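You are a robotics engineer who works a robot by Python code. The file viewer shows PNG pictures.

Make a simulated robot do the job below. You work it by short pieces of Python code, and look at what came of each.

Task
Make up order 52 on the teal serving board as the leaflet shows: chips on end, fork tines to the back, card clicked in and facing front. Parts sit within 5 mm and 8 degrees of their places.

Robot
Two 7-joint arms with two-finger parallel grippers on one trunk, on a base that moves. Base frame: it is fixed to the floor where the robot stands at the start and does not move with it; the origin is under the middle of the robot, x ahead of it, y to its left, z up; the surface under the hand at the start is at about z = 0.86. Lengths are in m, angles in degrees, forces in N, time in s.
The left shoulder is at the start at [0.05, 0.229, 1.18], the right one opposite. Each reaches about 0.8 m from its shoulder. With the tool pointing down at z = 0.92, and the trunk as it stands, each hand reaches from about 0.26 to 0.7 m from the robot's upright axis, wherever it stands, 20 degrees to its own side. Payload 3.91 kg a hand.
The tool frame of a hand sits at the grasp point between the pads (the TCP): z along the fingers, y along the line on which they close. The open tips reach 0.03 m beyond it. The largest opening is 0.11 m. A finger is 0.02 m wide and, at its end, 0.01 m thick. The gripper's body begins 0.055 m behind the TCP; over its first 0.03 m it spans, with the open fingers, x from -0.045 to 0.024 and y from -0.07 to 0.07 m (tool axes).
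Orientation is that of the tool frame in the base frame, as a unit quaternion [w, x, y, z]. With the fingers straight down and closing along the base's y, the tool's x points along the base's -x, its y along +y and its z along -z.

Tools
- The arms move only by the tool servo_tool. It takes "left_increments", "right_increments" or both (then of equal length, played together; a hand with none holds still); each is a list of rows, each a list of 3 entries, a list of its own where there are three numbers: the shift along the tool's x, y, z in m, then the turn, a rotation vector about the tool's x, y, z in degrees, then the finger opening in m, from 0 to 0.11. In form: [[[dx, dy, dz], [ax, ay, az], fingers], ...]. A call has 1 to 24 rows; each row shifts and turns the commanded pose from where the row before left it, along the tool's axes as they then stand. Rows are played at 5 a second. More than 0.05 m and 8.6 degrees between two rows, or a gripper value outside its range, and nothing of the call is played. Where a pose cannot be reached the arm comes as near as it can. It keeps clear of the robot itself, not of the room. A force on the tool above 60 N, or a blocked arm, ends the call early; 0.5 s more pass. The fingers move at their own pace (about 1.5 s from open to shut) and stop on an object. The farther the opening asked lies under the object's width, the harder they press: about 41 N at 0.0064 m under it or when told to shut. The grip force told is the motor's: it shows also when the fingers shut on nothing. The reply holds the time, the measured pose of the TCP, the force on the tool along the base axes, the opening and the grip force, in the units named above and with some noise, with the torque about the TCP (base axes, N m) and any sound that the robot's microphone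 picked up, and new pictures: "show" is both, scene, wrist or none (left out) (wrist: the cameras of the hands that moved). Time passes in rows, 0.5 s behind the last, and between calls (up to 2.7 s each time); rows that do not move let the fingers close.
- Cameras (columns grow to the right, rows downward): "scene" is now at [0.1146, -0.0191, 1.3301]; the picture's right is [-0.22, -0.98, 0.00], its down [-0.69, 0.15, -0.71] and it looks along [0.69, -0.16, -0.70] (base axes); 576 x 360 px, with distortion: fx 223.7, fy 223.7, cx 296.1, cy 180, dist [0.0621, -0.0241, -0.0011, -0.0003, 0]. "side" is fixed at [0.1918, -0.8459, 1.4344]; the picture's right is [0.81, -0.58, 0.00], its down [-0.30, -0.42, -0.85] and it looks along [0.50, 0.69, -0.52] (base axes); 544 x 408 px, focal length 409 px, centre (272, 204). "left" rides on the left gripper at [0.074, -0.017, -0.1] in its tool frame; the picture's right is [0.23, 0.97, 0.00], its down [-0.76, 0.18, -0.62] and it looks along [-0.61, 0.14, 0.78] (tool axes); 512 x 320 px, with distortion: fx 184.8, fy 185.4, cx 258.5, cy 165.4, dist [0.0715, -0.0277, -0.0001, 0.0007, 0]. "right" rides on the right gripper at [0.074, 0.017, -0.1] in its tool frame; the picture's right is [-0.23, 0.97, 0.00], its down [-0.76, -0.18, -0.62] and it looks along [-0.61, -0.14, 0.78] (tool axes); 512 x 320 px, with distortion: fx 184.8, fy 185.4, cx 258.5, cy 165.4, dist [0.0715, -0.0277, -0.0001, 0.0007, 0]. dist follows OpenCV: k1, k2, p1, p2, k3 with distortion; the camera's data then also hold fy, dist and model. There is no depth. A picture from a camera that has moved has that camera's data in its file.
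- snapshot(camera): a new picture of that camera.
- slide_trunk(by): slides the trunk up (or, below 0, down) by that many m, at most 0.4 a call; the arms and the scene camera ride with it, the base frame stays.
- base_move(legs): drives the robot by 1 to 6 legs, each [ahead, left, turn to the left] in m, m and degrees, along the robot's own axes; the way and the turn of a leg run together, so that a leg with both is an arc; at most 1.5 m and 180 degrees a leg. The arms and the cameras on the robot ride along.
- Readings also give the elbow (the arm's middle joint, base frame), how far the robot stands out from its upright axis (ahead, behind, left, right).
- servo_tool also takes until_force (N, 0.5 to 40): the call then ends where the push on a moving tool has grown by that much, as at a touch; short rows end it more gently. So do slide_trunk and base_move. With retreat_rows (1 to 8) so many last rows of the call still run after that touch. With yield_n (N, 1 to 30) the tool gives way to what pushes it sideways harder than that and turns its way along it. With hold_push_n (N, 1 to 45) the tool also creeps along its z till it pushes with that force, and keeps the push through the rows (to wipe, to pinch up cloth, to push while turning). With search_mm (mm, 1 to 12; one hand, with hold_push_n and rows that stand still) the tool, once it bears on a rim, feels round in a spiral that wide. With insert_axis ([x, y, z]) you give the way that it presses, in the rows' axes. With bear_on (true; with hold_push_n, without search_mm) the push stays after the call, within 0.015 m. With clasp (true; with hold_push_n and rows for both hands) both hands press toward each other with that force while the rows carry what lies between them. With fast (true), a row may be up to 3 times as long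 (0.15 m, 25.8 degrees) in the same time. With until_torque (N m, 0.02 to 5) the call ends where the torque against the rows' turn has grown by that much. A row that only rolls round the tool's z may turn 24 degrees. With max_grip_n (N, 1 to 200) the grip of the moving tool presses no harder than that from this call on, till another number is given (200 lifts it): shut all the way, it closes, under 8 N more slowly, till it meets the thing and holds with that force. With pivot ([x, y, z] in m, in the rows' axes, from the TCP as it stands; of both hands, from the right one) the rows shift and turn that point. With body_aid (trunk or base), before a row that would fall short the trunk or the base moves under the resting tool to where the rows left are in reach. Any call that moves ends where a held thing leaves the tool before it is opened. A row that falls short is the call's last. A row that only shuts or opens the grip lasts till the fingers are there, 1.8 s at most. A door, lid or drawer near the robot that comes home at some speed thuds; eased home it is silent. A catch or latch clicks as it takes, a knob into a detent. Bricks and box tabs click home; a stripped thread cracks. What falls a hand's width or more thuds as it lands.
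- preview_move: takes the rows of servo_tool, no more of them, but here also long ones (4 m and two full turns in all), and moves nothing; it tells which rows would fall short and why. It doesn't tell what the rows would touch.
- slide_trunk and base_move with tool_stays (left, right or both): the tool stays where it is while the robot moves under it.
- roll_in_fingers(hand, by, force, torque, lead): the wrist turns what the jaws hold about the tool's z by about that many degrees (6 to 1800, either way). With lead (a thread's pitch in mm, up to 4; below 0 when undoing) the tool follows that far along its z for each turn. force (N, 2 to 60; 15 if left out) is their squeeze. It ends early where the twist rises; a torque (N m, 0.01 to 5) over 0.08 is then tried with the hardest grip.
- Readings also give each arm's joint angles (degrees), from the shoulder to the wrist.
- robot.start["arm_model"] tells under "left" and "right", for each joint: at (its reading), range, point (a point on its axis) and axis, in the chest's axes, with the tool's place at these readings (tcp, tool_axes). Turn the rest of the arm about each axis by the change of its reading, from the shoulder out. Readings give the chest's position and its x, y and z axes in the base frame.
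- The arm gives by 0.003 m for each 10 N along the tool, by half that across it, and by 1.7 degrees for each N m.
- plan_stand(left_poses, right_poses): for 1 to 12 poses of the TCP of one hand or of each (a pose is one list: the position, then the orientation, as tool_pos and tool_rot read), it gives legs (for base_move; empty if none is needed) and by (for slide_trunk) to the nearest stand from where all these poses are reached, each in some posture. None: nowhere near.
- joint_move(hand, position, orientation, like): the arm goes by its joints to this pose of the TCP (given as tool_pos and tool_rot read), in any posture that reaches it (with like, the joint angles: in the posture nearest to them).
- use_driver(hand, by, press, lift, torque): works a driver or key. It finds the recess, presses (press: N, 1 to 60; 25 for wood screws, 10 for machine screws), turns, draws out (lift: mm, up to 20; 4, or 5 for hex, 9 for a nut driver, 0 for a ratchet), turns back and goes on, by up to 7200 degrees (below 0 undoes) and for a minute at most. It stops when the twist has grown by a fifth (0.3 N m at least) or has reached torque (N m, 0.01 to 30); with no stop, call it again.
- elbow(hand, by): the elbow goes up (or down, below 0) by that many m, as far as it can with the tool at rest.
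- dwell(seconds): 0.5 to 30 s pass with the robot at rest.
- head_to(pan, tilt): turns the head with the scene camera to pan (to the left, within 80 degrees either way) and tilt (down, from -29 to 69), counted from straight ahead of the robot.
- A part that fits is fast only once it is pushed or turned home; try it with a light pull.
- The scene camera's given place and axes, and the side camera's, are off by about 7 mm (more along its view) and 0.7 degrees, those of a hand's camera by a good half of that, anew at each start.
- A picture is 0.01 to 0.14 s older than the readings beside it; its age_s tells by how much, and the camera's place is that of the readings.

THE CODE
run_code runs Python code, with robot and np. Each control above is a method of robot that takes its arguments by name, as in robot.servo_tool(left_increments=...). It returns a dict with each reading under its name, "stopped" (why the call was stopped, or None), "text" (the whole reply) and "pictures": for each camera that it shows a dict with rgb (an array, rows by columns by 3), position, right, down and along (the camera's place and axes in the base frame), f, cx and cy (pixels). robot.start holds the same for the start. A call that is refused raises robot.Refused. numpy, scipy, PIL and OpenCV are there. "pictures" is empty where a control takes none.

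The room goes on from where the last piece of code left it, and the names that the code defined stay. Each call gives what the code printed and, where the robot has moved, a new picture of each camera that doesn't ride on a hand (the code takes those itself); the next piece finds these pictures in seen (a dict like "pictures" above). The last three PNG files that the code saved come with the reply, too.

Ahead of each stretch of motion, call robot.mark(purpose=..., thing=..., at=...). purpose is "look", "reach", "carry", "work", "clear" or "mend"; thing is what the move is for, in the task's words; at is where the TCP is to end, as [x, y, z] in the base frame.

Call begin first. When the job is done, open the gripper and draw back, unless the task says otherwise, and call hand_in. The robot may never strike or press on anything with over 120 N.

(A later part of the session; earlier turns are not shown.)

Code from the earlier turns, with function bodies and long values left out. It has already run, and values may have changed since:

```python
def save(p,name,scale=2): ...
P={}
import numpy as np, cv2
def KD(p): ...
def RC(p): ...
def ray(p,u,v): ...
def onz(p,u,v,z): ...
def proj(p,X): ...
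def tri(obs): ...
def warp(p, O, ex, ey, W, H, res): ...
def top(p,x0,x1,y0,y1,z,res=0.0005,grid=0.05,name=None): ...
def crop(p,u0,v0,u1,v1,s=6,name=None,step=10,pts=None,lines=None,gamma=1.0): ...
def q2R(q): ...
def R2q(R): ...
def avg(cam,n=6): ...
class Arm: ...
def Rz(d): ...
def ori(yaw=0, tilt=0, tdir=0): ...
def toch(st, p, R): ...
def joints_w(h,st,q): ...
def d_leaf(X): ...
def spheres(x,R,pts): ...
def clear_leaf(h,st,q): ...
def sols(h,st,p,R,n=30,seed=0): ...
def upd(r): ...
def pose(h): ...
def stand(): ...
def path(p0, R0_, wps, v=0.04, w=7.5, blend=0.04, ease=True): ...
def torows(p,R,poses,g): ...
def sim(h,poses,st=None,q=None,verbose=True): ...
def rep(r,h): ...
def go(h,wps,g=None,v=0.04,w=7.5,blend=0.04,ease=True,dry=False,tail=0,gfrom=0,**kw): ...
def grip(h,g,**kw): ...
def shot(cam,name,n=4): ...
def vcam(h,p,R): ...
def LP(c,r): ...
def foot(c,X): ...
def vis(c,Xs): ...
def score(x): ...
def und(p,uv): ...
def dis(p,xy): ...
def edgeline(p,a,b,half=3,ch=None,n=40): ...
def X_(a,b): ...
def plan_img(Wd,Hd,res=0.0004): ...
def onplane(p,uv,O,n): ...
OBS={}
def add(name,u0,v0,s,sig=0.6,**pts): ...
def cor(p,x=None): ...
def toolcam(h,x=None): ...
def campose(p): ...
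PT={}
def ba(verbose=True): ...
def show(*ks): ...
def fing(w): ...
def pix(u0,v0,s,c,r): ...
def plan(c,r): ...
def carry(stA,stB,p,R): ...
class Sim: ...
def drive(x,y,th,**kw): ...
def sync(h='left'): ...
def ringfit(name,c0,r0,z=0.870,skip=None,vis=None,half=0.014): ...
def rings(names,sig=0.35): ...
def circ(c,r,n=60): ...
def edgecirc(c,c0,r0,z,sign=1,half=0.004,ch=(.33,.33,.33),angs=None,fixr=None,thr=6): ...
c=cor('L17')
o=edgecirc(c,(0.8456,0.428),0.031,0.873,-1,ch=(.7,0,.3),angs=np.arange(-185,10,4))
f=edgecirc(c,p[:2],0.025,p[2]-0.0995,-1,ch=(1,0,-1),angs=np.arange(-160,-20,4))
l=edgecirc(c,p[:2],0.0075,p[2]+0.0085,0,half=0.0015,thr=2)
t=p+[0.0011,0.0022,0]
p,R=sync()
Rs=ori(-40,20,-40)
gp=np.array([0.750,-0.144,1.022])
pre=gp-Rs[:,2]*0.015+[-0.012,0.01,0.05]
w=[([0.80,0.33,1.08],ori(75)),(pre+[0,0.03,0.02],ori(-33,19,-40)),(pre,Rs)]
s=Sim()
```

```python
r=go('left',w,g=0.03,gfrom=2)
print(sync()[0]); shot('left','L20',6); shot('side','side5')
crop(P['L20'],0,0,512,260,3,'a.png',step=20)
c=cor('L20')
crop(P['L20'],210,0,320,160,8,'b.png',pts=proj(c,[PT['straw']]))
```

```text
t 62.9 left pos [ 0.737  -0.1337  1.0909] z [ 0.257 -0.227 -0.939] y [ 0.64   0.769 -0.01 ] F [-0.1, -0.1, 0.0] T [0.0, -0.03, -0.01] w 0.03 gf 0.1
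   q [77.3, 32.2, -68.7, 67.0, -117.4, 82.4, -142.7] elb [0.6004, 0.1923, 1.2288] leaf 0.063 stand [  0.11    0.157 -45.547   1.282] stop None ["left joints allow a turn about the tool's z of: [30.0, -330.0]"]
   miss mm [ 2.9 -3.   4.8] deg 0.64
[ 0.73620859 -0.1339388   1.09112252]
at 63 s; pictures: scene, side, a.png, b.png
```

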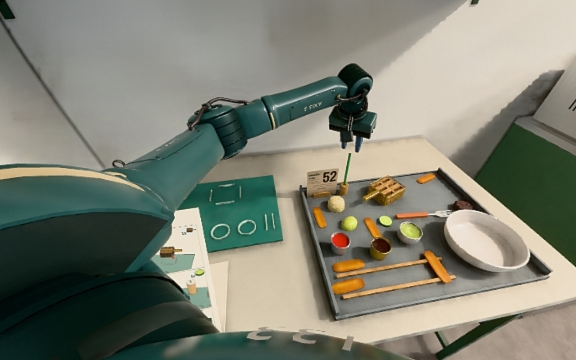

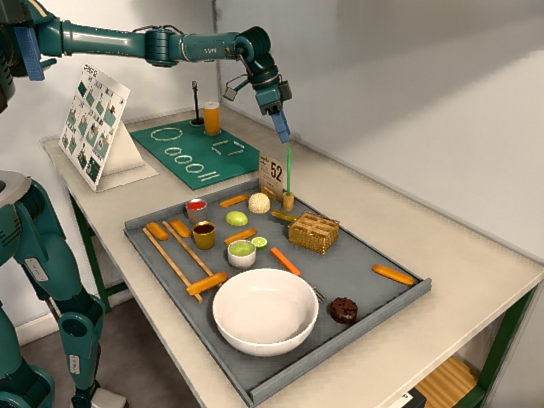

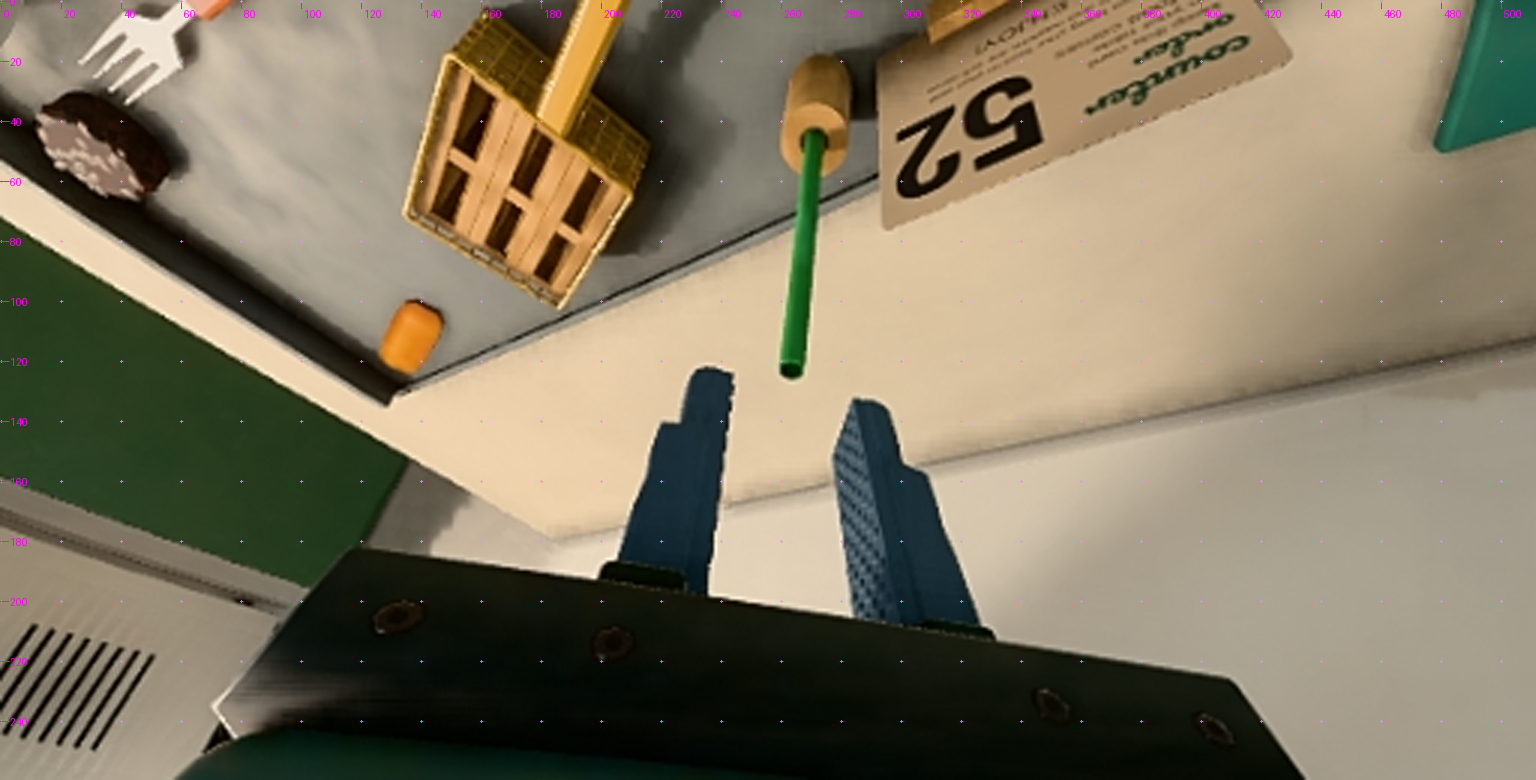

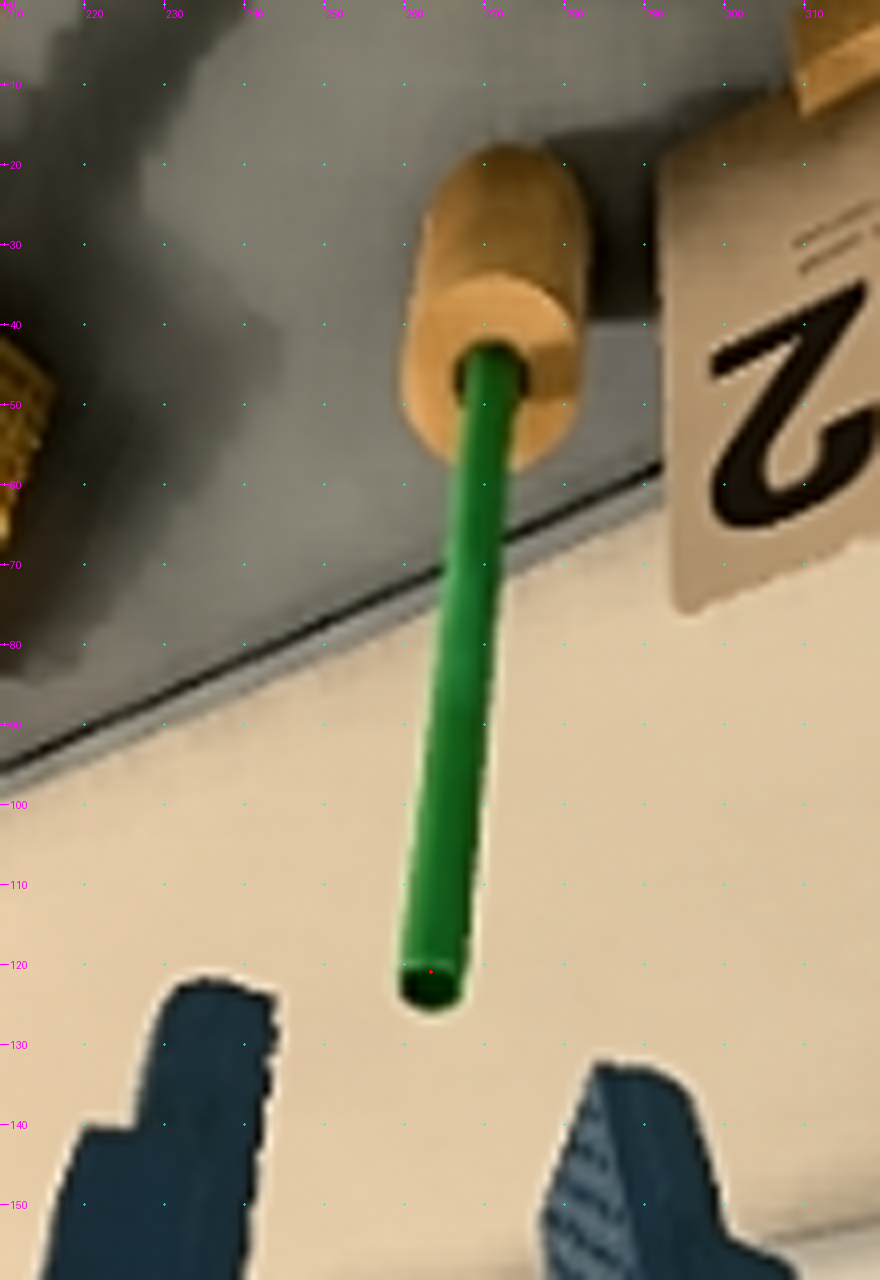

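```python
c=cor('L20')
top_,e=tri([(c,*pix(210,0,8,431,988)),(c,*pix(210,0,8,431,988)),(c,*pix(210,0,8,431,988)),(cor('side2'),*pix(240,135,7,345,88)),(cor('scene'),*pix(240,85,6,315,87))]); print(top_,e)
hh,e=tri([(c,*pix(210,0,8,492,374)),(c,*pix(210,0,8,492,374)),(cor('side2'),*pix(240,135,7,338,413)),(cor('scene'),*pix(240,85,6,319,309))]); print(hh,e)
d=(top_-hh)/np.linalg.norm(top_-hh); print(d)
add('L20',0,0,3,0.7,cTR=(884,233),cTL=(1296,64))
print(tri([(c,*pix(0,0,3,884,233)),(cor('side2'),*OBS[('side2','cTR')][:2]),(cor('scene'),*OBS[('scene','cTR')][:2])]),tri([(c,*pix(0,0,3,1296,64)),(cor('side2'),*OBS[('side2','cTL')][:2]),(cor('scene'),*OBS[('scene','cTL')][:2])]))
sync()
gp=top_-d*0.016; t=gp-Rs[:,2]*0.015
robot.mark(purpose="reach", thing="straw", at=t.tolist())
r=go('left',[(t,Rs)],g=0.022,v=0.02)
r=grip('left',0.0,max_grip_n=12)
print(sync()[0]); shot('left','L21',6)
crop(P['L21'],210,0,320,200,6,'b.png')
```

```text
[ 0.75107499 -0.14468229  1.03614035] [0.0008 0.0008 0.0008 0.0011 0.0015]
[ 0.75061057 -0.14451053  0.90785415] [0.0005 0.0005 0.0006 0.0011]
[ 0.00362012 -0.00133881  0.99999255]
(array([ 0.7574537 , -0.11709021,  0.97601325]), array([0.0015, 0.0012, 0.0004])) (array([ 0.7569191 , -0.01115936,  0.97705804]), array([0.0015, 0.0012, 0.0008]))
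t 64.4 left pos [ 0.7454 -0.14    1.0324] z [ 0.265 -0.221 -0.939] y [0.646 0.763 0.003] F [-0.2, 0.0, -0.7] T [0.01, 0.0, -0.03] w 0.0213 gf 0.0
   q [73.2, 29.6, -70.9, 60.7, -119.4, 75.2, -145.0] elb [0.5969, 0.1848, 1.2063] leaf 0.050 stand [  0.11    0.157 -45.551   1.282] stop None ["left joints allow a turn about the tool's z of: [30.0, -330.0]"]
   miss mm [-1.7  1.4 -1.8] deg 0.36
t 65.5 left pos [ 0.7451 -0.1391  1.0342] z [ 0.265 -0.221 -0.939] y [0.646 0.763 0.003] F [0.1, 0.8, -0.4] T [0.0, 0.01, -0.02] w 0.0071 gf 18.7
   q [73.3, 29.8, -70.9, 60.9, -119.4, 75.3, -145.0] elb [0.5928, 0.1839, 1.208] leaf 0.050 stand [  0.11    0.157 -45.547   1.282] stop None ["left joints allow a turn about the tool's z of: [30.0, -330.0]"]
[ 0.74604631 -0.14019167  1.03341223]
at 66 s; pictures: scene, side, b.png
```

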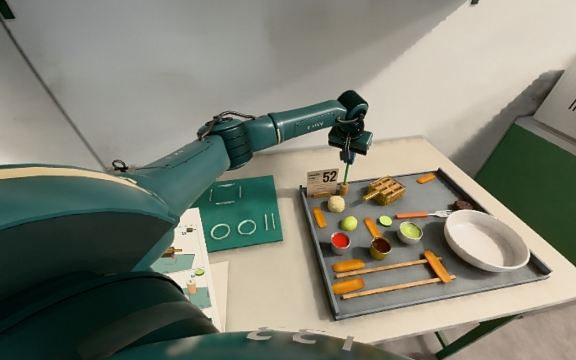

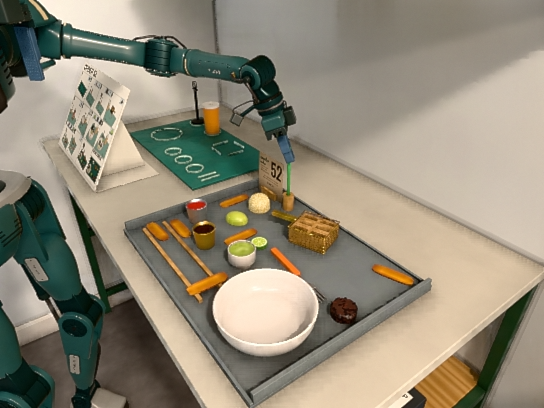

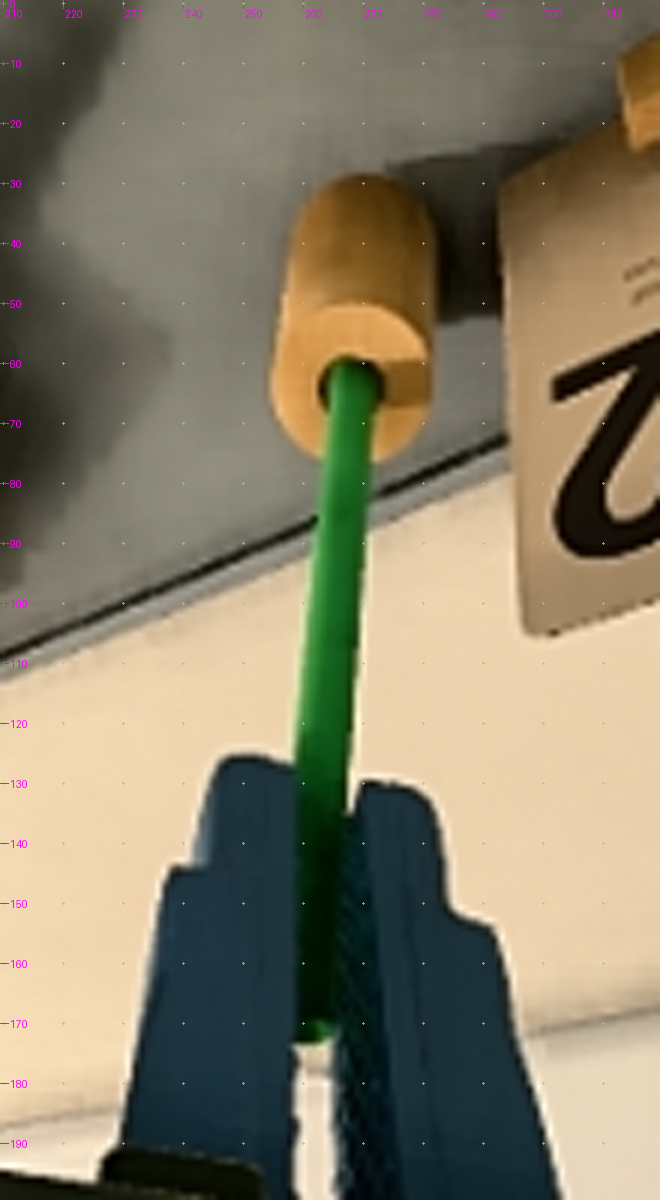

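```python
p,R=sync(); p_pick,R_pick=p.copy(),R.copy()
Rp=ori(25,20,25); t=np.array([0.839,0.4247,1.163])
robot.mark(purpose="carry", thing="straw", at=t.tolist())
w=[(p+[0,0,0.075],R),([0.77,-0.12,1.17],ori(-35,20,-35)),([0.82,0.3,1.18],ori(10,20,10)),(t,Rp)]
go('left',w,dry=True,blend=0.02)
r=go('left',w,blend=0.02,v=0.035)
print(sync()[0]); shot('left','L22',6); shot('side','side6',6); shot('scene','S9',6)
crop(P['L22'],200,0,330,200,6,'a.png')
crop(P['side6'],180,40,250,150,10,'b.png')
crop(P['S9'],110,80,230,220,8,'c.png')
```

```text
sim n 19 err 0.0000 marg 23 leaf 0.060 q [  83.   99.  -73.   81. -106.   87. -128.] elbow [0.51  0.518 1.291]
every row is in reach
t 70.3 left pos [0.8355 0.4269 1.162 ] z [ 0.304  0.147 -0.941] y [-0.428  0.904  0.003] F [0.4, 0.0, 0.3] T [-0.03, 0.0, 0.0] w 0.007 gf 18.6
   q [71.5, 100.3, -64.5, 81.7, -103.7, 85.8, -127.4] elb [0.5068, 0.5201, 1.2992] leaf 0.104 stand [  0.11    0.157 -45.551   1.282] stop None ["left joints allow a turn about the tool's z of: [40.0, -300.0]"]
   miss mm [-3.5  2.2 -1. ] deg 0.47
[0.83577429 0.42652863 1.16357199]
at 70 s; pictures: scene, side, a.png, b.png, c.png
```

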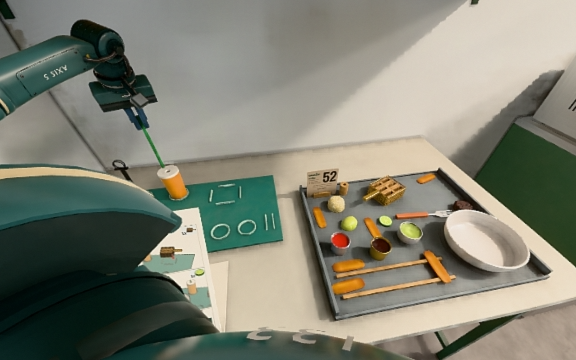

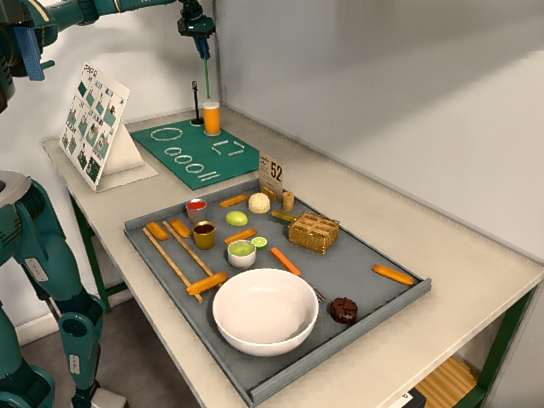

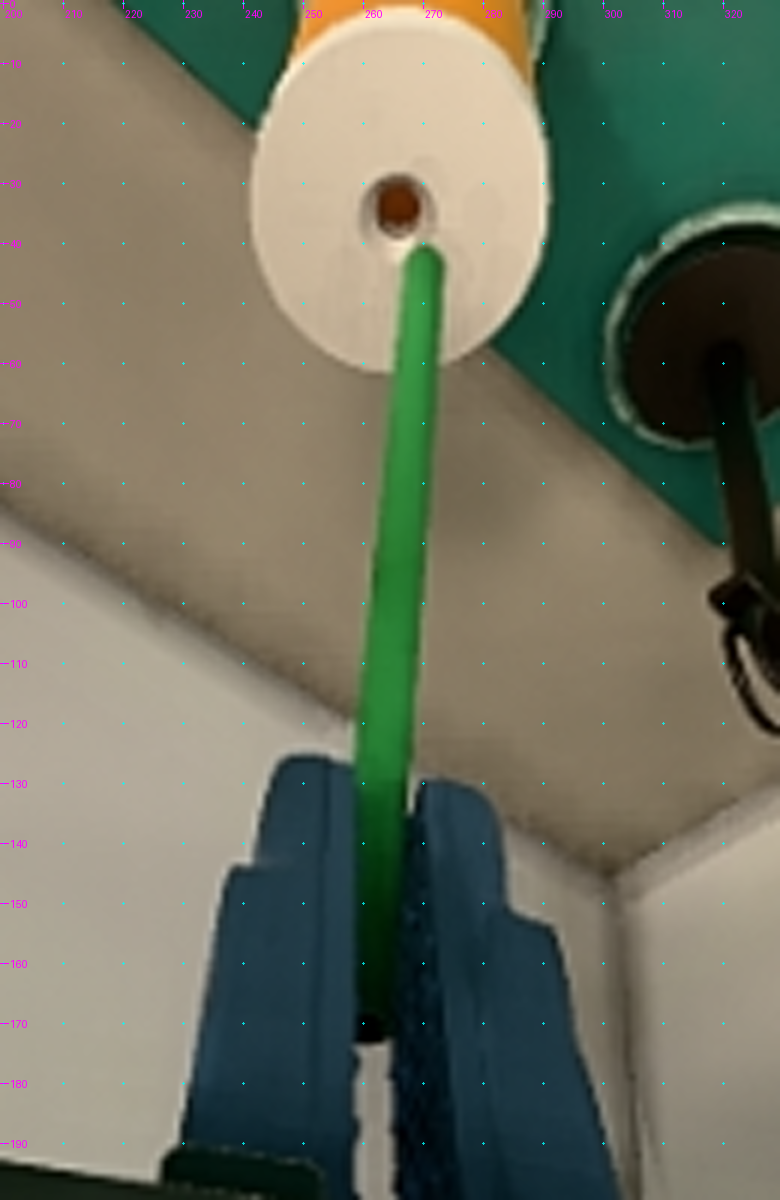

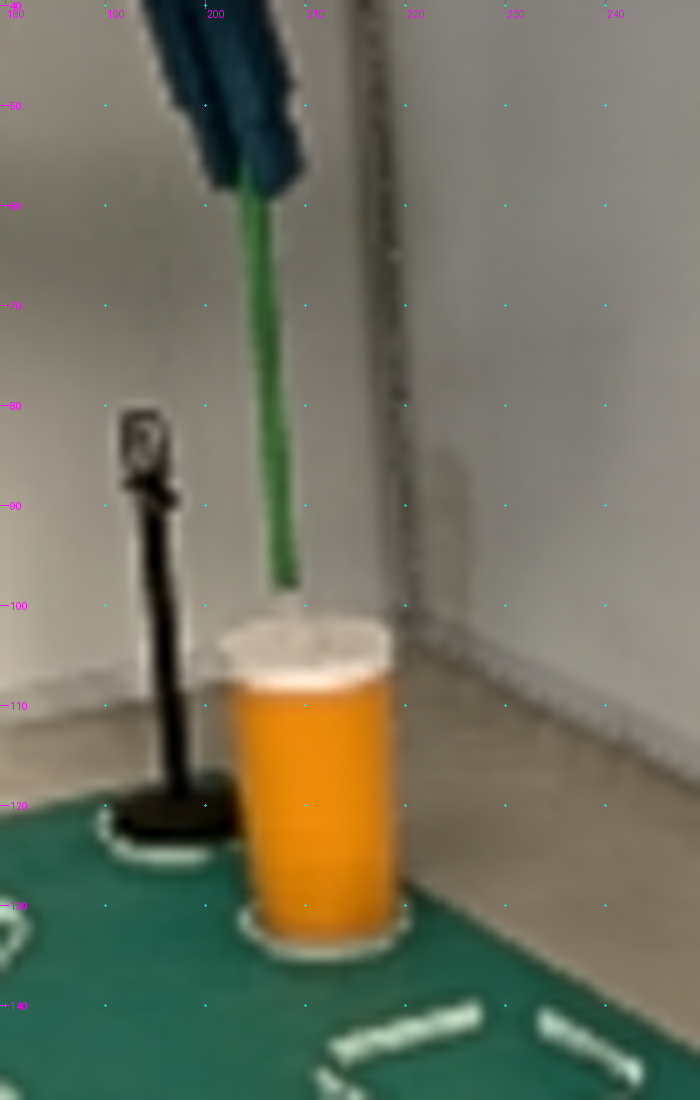

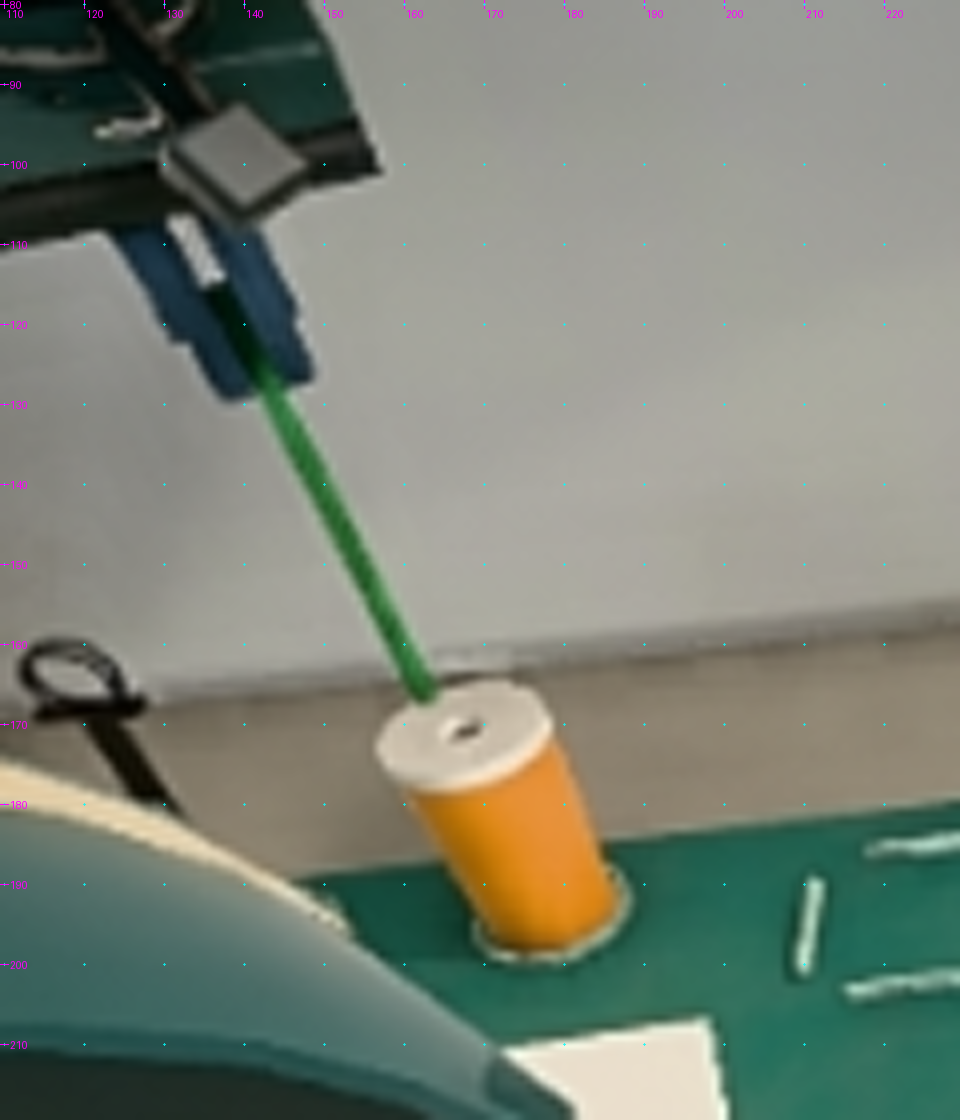

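```python
c=cor('L22'); p,R=campose('L22')
tip,e=tri([(c,*pix(200,0,6,424,266))]*3+[(cor('side6'),*pix(180,40,10,286,585)),(cor('S9'),*pix(110,80,8,425,692))]); print(tip,e)
hole,e=tri([(c,*pix(200,0,6,399,211))]*3+[(cor('side6'),*pix(180,40,10,306,641)),(cor('S9'),*pix(110,80,8,464,732))]); print(hole,e)
print('lid',edgecirc(c,(0.845,0.4275),0.0305,0.976,-1,half=0.003,ch=(0,0,1),angs=np.arange(-90,140,4)))
tipt=R_pick.T@(np.array([0.7506,-0.1445,0.866])-p_pick); print('tip by grasp',p+R@tipt, 'ray at that z',onz(c,*pix(200,0,6,424,266),(p+R@tipt)[2]))
print('hole ray',onz(c,*pix(200,0,6,399,211),0.976))
```

```text
[0.84193044 0.43071003 0.99667851] [0.0003 0.0003 0.0003 0.0006 0.0011]
[0.84554463 0.42613522 0.97555887] [0.0005 0.0005 0.0005 0.0011 0.0017]
lid (array([0.8472, 0.4266]), np.float64(0.0301), 54, 0.13)
tip by grasp [0.84050889 0.42837683 0.99611955] ray at that z [0.84228    0.43054168 0.99611955]
hole ray [0.84579302 0.42579628 0.976     ]
at 70 s; pictures: none, as the robot has not moved
```

```python
p,R=sync()
t=p+[0.0040,-0.0045,0]
robot.mark(purpose="work", thing="straw into the cup's lid", at=(t+[0,0,-0.125]).tolist())
r=go('left',[(t+[0,0,-0.01],R),(t+[0,0,-0.132],R)],v=0.008,until_force=2.5,blend=0.003)
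print(sync()[0]); shot('left','L23',6)
crop(P['L23'],180,20,350,220,5,'a.png')
```

```text
t 76.2 left pos [0.8399 0.4226 1.0427] z [ 0.306  0.149 -0.94 ] y [-0.429  0.903  0.004] F [0.1, 0.2, 0.3] T [0.0, 0.03, 0.01] w 0.007 gf 18.3
   q [63.6, 98.0, -79.3, 80.7, -101.5, 64.5, -120.8] elb [0.5134, 0.5093, 1.2944] leaf 0.095 stand [  0.11    0.156 -45.551   1.28 ] stop stopped in row 19 (left hand): the force on the tool changed by as much as was asked; the commanded pose now lies on the row's line, as far along as the tool got ["left joints allow a turn about the tool's z of: [50.0, -290.0]", "stopped in row 19 (left hand): the force on the tool changed by as much as was asked; the commanded pose now lies on the row's line, as far along as the tool got"]
   miss mm [ 0.1  0.6 11.1] deg 0.07
[0.83993737 0.42194424 1.04083937]
at 76 s; pictures: scene, side, a.png
```

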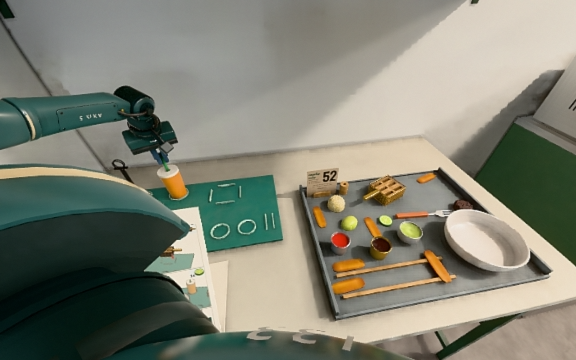

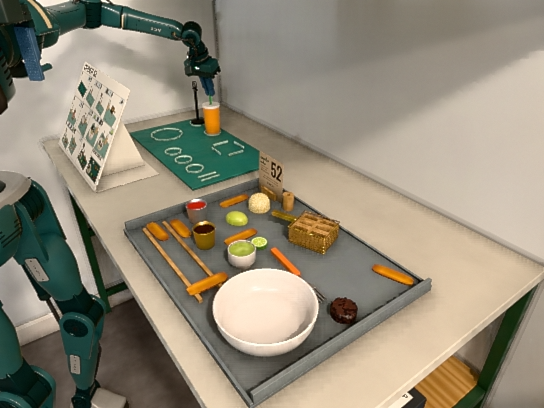

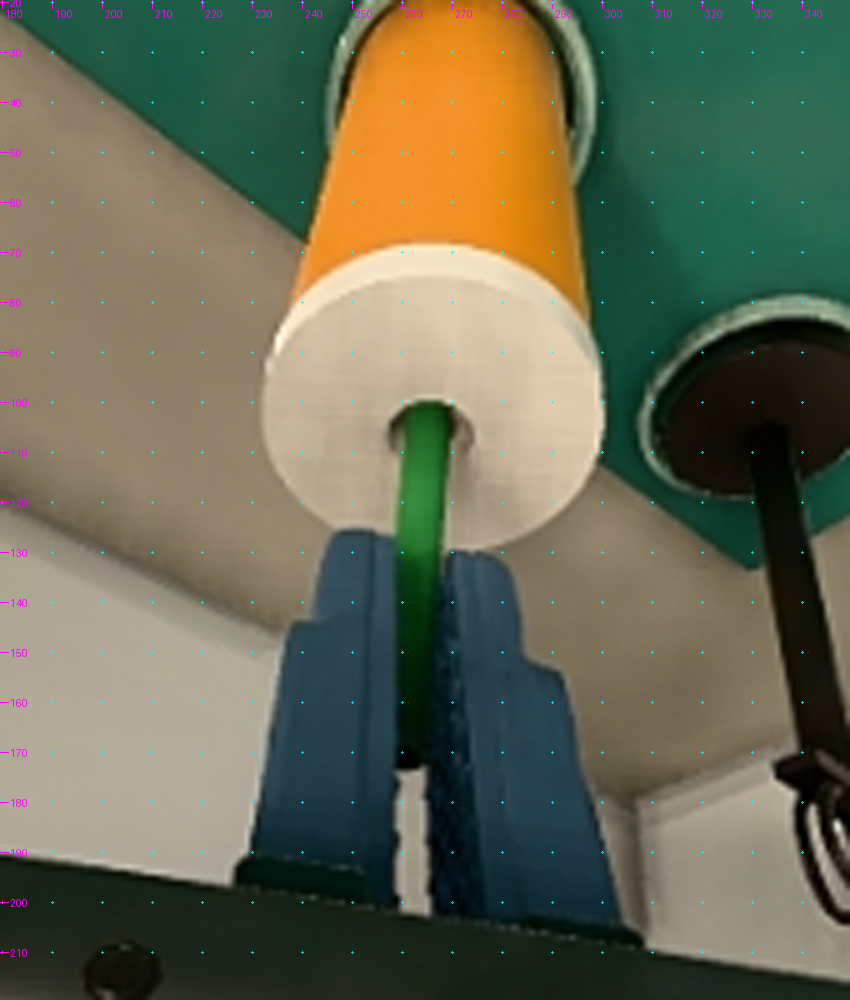

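```python
p,R=sync()
robot.mark(purpose="clear", thing="straw", at=(p+[-0.015,-0.007,0.05]).tolist())
r=grip('left',0.026)
r=go('left',[(p+[-0.012,-0.006,0.05],None)],v=0.03)
robot.mark(purpose="reach", thing="card", at=[0.7572,-0.064,0.982])
sync()
w=[([0.80,0.30,1.10],ori(40,14,25)),([0.7572,-0.05,1.07],ori(88)),([0.7572,-0.064,1.035],ori(90))]
go('left',w,dry=True,g=0.026)
r=go('left',w,g=0.026)
print(sync()[0]); shot('left','L24',6); shot('side','side7',6)
crop(P['L24'],170,0,350,200,6,'a.png')
crop(P['side7'],230,90,330,220,8,'b.png')
```

```text
t 76.7 left pos [0.8399 0.4225 1.0426] z [ 0.304  0.149 -0.941] y [-0.429  0.903  0.005] F [0.3, 0.2, -0.5] T [-0.01, 0.04, -0.02] w 0.0261 gf 0.1
   q [63.6, 98.1, -79.3, 80.7, -101.5, 64.5, -120.8] elb [0.5134, 0.5093, 1.2944] leaf 0.096 stand [  0.11    0.156 -45.551   1.28 ] stop None ["left joints allow a turn about the tool's z of: [50.0, -290.0]"]
t 77.9 left pos [0.8283 0.4172 1.0901] z [ 0.306  0.149 -0.94 ] y [-0.429  0.903  0.004] F [0.1, -0.1, 0.1] T [0.02, -0.01, -0.02] w 0.0261 gf 0.1
   q [65.5, 101.3, -73.1, 85.8, -102.1, 72.8, -120.6] elb [0.5044, 0.5201, 1.3016] leaf 0.104 stand [  0.11    0.156 -45.551   1.28 ] stop None ["left joints allow a turn about the tool's z of: [50.0, -290.0]"]
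   miss mm [ 0.4  1.3 -0.7] deg 0.11
sim n 15 err 0.0000 marg 17 leaf 0.066 q [  79.   32.  -78.   51. -101.   89.  -27.] elbow [0.603 0.194 1.233]
every row is in reach
t 81.3 left pos [ 0.7582 -0.0664  1.0375] z [-0.006 -0.003 -1.   ] y [-1.     0.006  0.006] F [-0.2, -0.2, 0.5] T [0.0, 0.0, -0.02] w 0.0261 gf 0.0
   q [75.9, 30.6, -67.9, 49.0, -108.4, 92.8, -29.1] elb [0.5958, 0.1873, 1.2185] leaf 0.057 stand [  0.11    0.156 -45.547   1.28 ] stop None ["left joints allow a turn about the tool's z of: [140.0, -200.0]"]
   miss mm [ 1.  -2.4  2.5] deg 0.49
[ 0.7574778  -0.06629289  1.03720473]
at 81 s; pictures: scene, side, a.png, b.png
```

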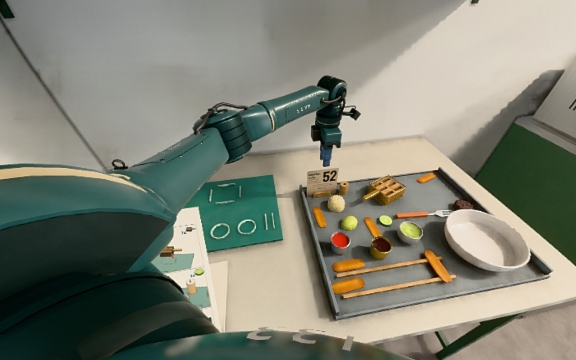

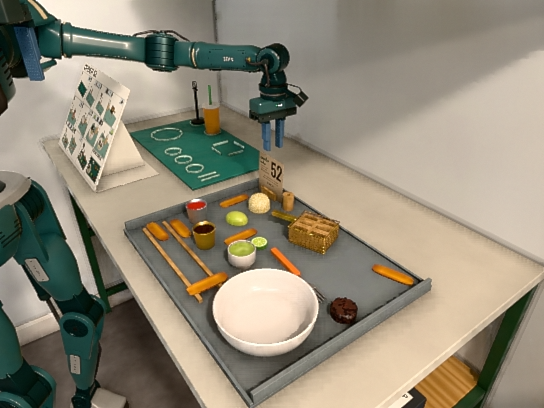

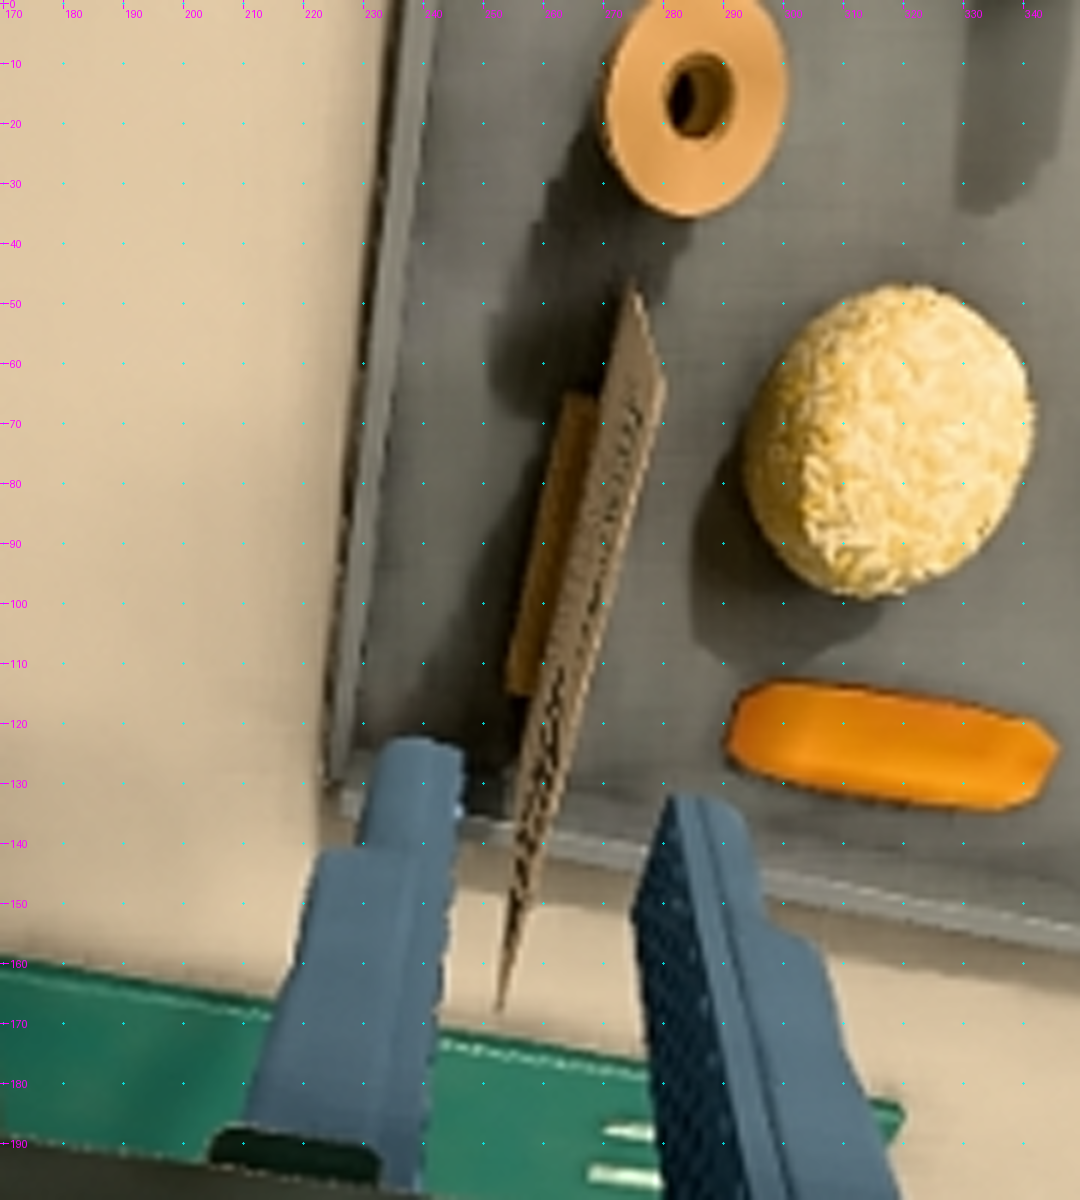

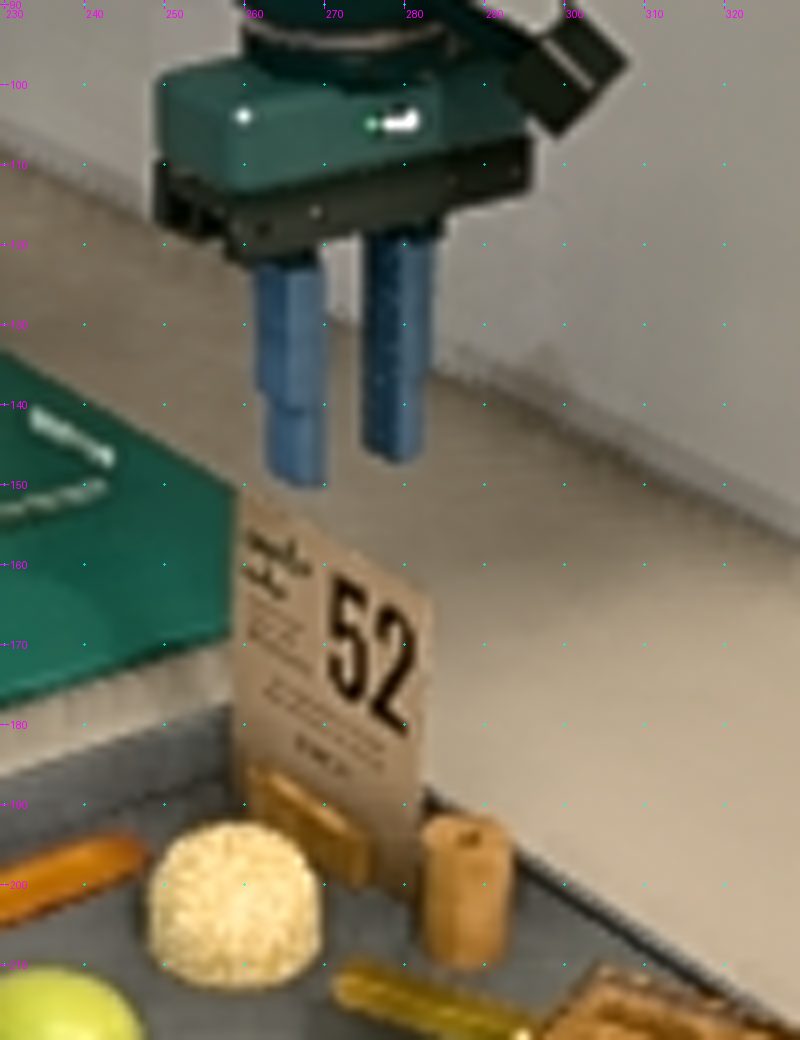

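```python
c=cor('L24')
a=onz(c,*pix(170,0,6,662,378),0.9765); b=onz(c,*pix(170,0,6,498,1015),0.9765); print(a,b,(a+b)/2,np.degrees(np.arctan2(*(b-a)[1::-1])))
print('BR',tri([(c,*pix(170,0,6,632,282)),(cor('side7'),*pix(230,90,8,411,903))]))
m=(a+b)/2; yaw=np.degrees(np.arctan2(*(b-a)[1::-1]))
sync()
t=np.array([m[0],m[1],0.9765+0.003])
robot.mark(purpose="reach", thing="card", at=t.tolist())
r=go('left',[(t,ori(yaw))],g=0.016,v=0.022)
r=grip('left',0.0,max_grip_n=40)
print(sync()[0]); shot('left','L25',6); shot('side','side8',6); shot('scene','S10',6)
crop(P['L25'],170,0,350,220,5,'a.png')
crop(P['S10'],290,130,360,210,12,'b.png')
```

```text
[ 0.75406351 -0.11630487  0.9765    ] [ 0.75375163 -0.00994948  0.9765    ] [ 0.75390757 -0.06312718  0.9765    ] 90.16801899621
BR (array([ 0.75014855, -0.11511301,  0.86807741]), array([0.0008, 0.0008]))
t 82.6 left pos [ 0.7549 -0.0602  0.9776] z [ 0.003  0.003 -1.   ] y [-1.    -0.006 -0.003] F [0.2, 0.4, -1.3] T [-0.03, 0.0, -0.03] w 0.017 gf 0.0
   q [70.4, 30.4, -69.2, 48.3, -109.6, 86.6, -28.7] elb [0.5915, 0.194, 1.1945] leaf 0.038 stand [  0.11    0.156 -45.551   1.28 ] stop None ["left joints allow a turn about the tool's z of: [140.0, -200.0]"]
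   miss mm [ 1.   2.9 -1.9] deg 0.28
t 83.2 left pos [ 0.7519 -0.0609  0.9788] z [-0.004  0.001 -1.   ] y [-1.    -0.003  0.004] F [-3.3, 0.4, 0.4] T [0.02, 0.26, -0.05] w 0.0002 gf 40.9
   q [70.4, 30.3, -69.2, 48.3, -109.3, 86.7, -28.8] elb [0.5939, 0.1906, 1.1913] leaf 0.038 stand [  0.109   0.156 -45.555   1.28 ] stop None ["left joints allow a turn about the tool's z of: [140.0, -200.0]"]
[ 0.752416   -0.06047492  0.97780363]
at 83 s; pictures: scene, side, a.png, b.png
```

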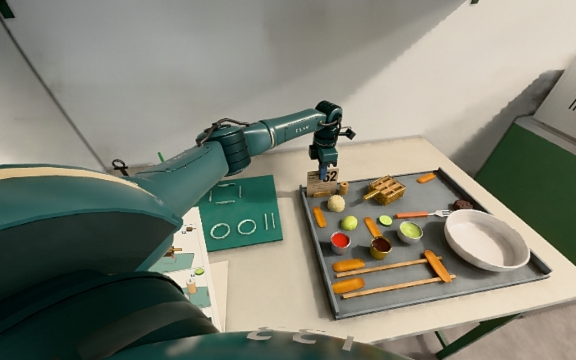

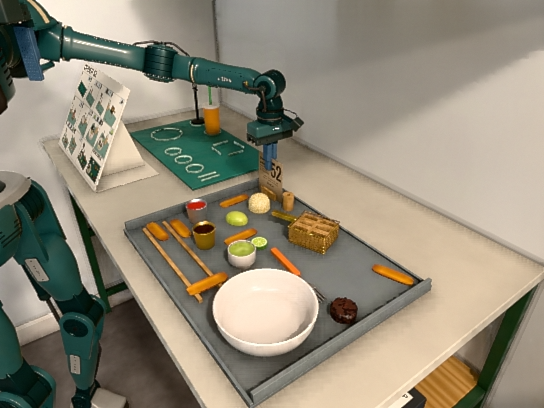

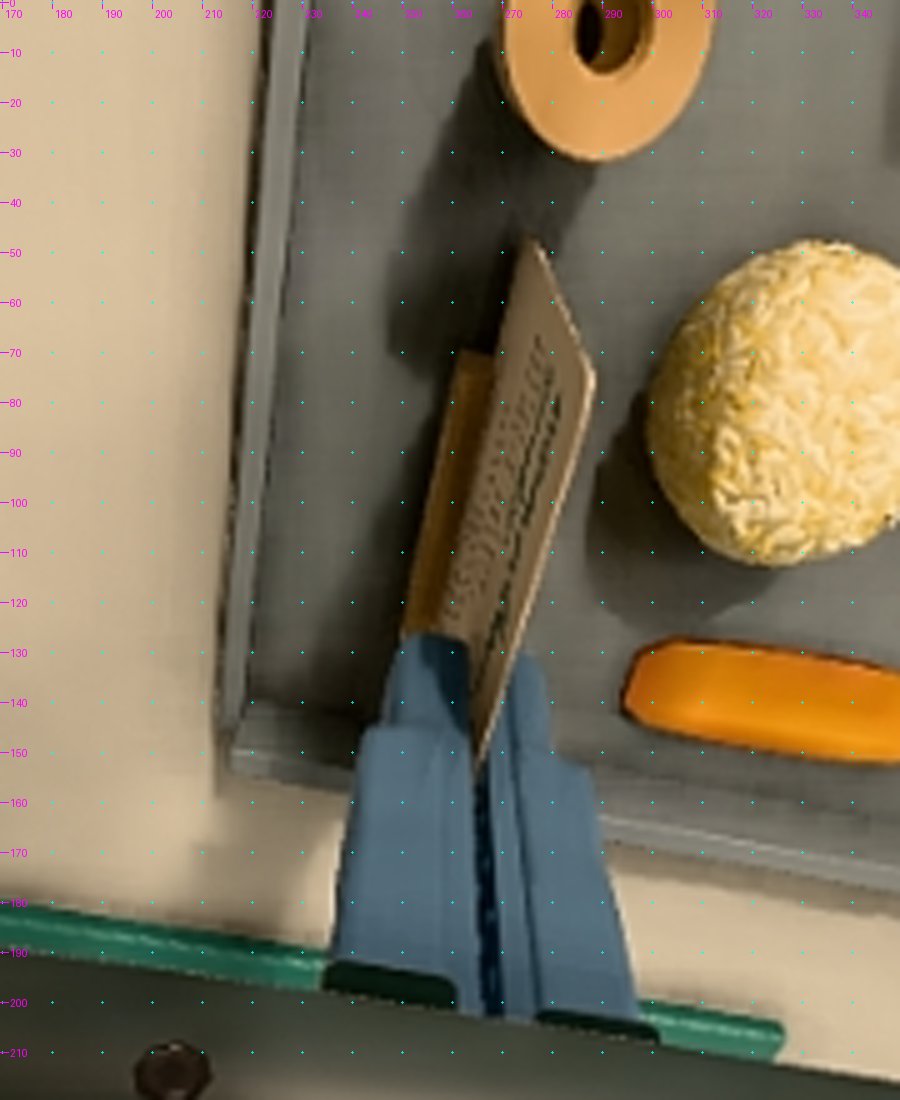

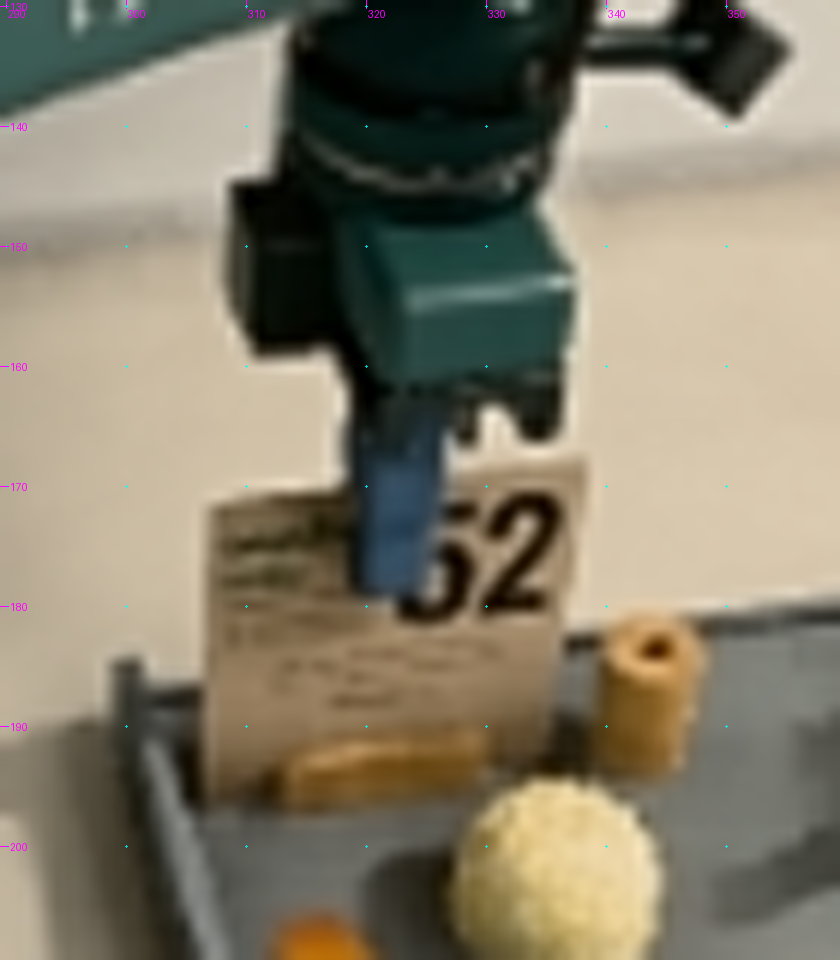

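```python
p,R=sync()
robot.mark(purpose="carry", thing="card", at=[0.8472,0.55,1.16])
w1=[(p+[-0.002,0,0.04],ori(90)),([0.755,0.03,1.12],ori(90)),([0.76,0.22,1.165],ori(90))]
s=Sim(); s.go('lift',w1); s.drive((0.106,0.285,-45,1.28)); s.go('pre',[([0.79,0.5,1.17],None),([0.8472,0.55,1.158],ori(90))]); s.go('pl',[([0.8472,0.55,1.11],None)])
r=go('left',w1,blend=0.02,v=0.035)
r=drive(0.106,0.285,-45)
print(sync()[0]); shot('left','L26',6)
crop(P['L26'],150,0,370,220,5,'a.png')
```

```text
lift           sim n 11 err 0.0000 marg 11 leaf 0.045 q [ 88.  81. -73.  89. -91. 104. -36.] elbow [0.572 0.443 1.282]
drive (0.106, 0.285, -45, 1.28) tcp [0.756 0.355 1.166] leaf 0.095
pre            sim n 7 err 0.0000 marg 11 leaf 0.089 q [  85.   84.  -68.   52. -101.  103.  -78.] elbow [0.557 0.591 1.283]
pl             sim n 3 err 0.0000 marg 14 leaf 0.085 q [ 78.  86. -71.  54. -95.  95. -77.] elbow [0.551 0.599 1.277]
t 85.9 left pos [0.7565 0.2212 1.1642] z [ 0.011 -0.003 -1.   ] y [-1.    -0.001 -0.011] F [-0.5, -0.6, 0.2] T [0.0, 0.0, 0.02] w 0.0003 gf 40.9
   q [74.6, 80.5, -58.6, 90.7, -92.8, 105.8, -35.3] elb [0.572, 0.4427, 1.2691] leaf 0.086 stand [  0.11    0.156 -45.551   1.28 ] stop None ["left joints allow a turn about the tool's z of: [130.0, -200.0]"]
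   miss mm [-3.5  1.2 -0.8] deg 0.67
t 87.7 left pos [0.7534 0.357  1.1649] z [ 0.008 -0.003 -1.   ] y [-1.    -0.01  -0.008] F [1.1, -0.2, -0.6] T [0.02, -0.02, 0.03] w 0.0003 gf 40.9
   q [74.6, 80.4, -58.6, 90.6, -92.9, 105.9, -35.2] elb [0.5656, 0.5789, 1.2696] leaf 0.084 stand [  0.106   0.287 -45.049   1.28 ] stop None []
   xyh [0.1099, 0.2841, -44.9] out [0.498, 0.295, 0.586, 0.486]
[0.75309366 0.35664918 1.16407271]
at 88 s; pictures: scene, side, a.png
```

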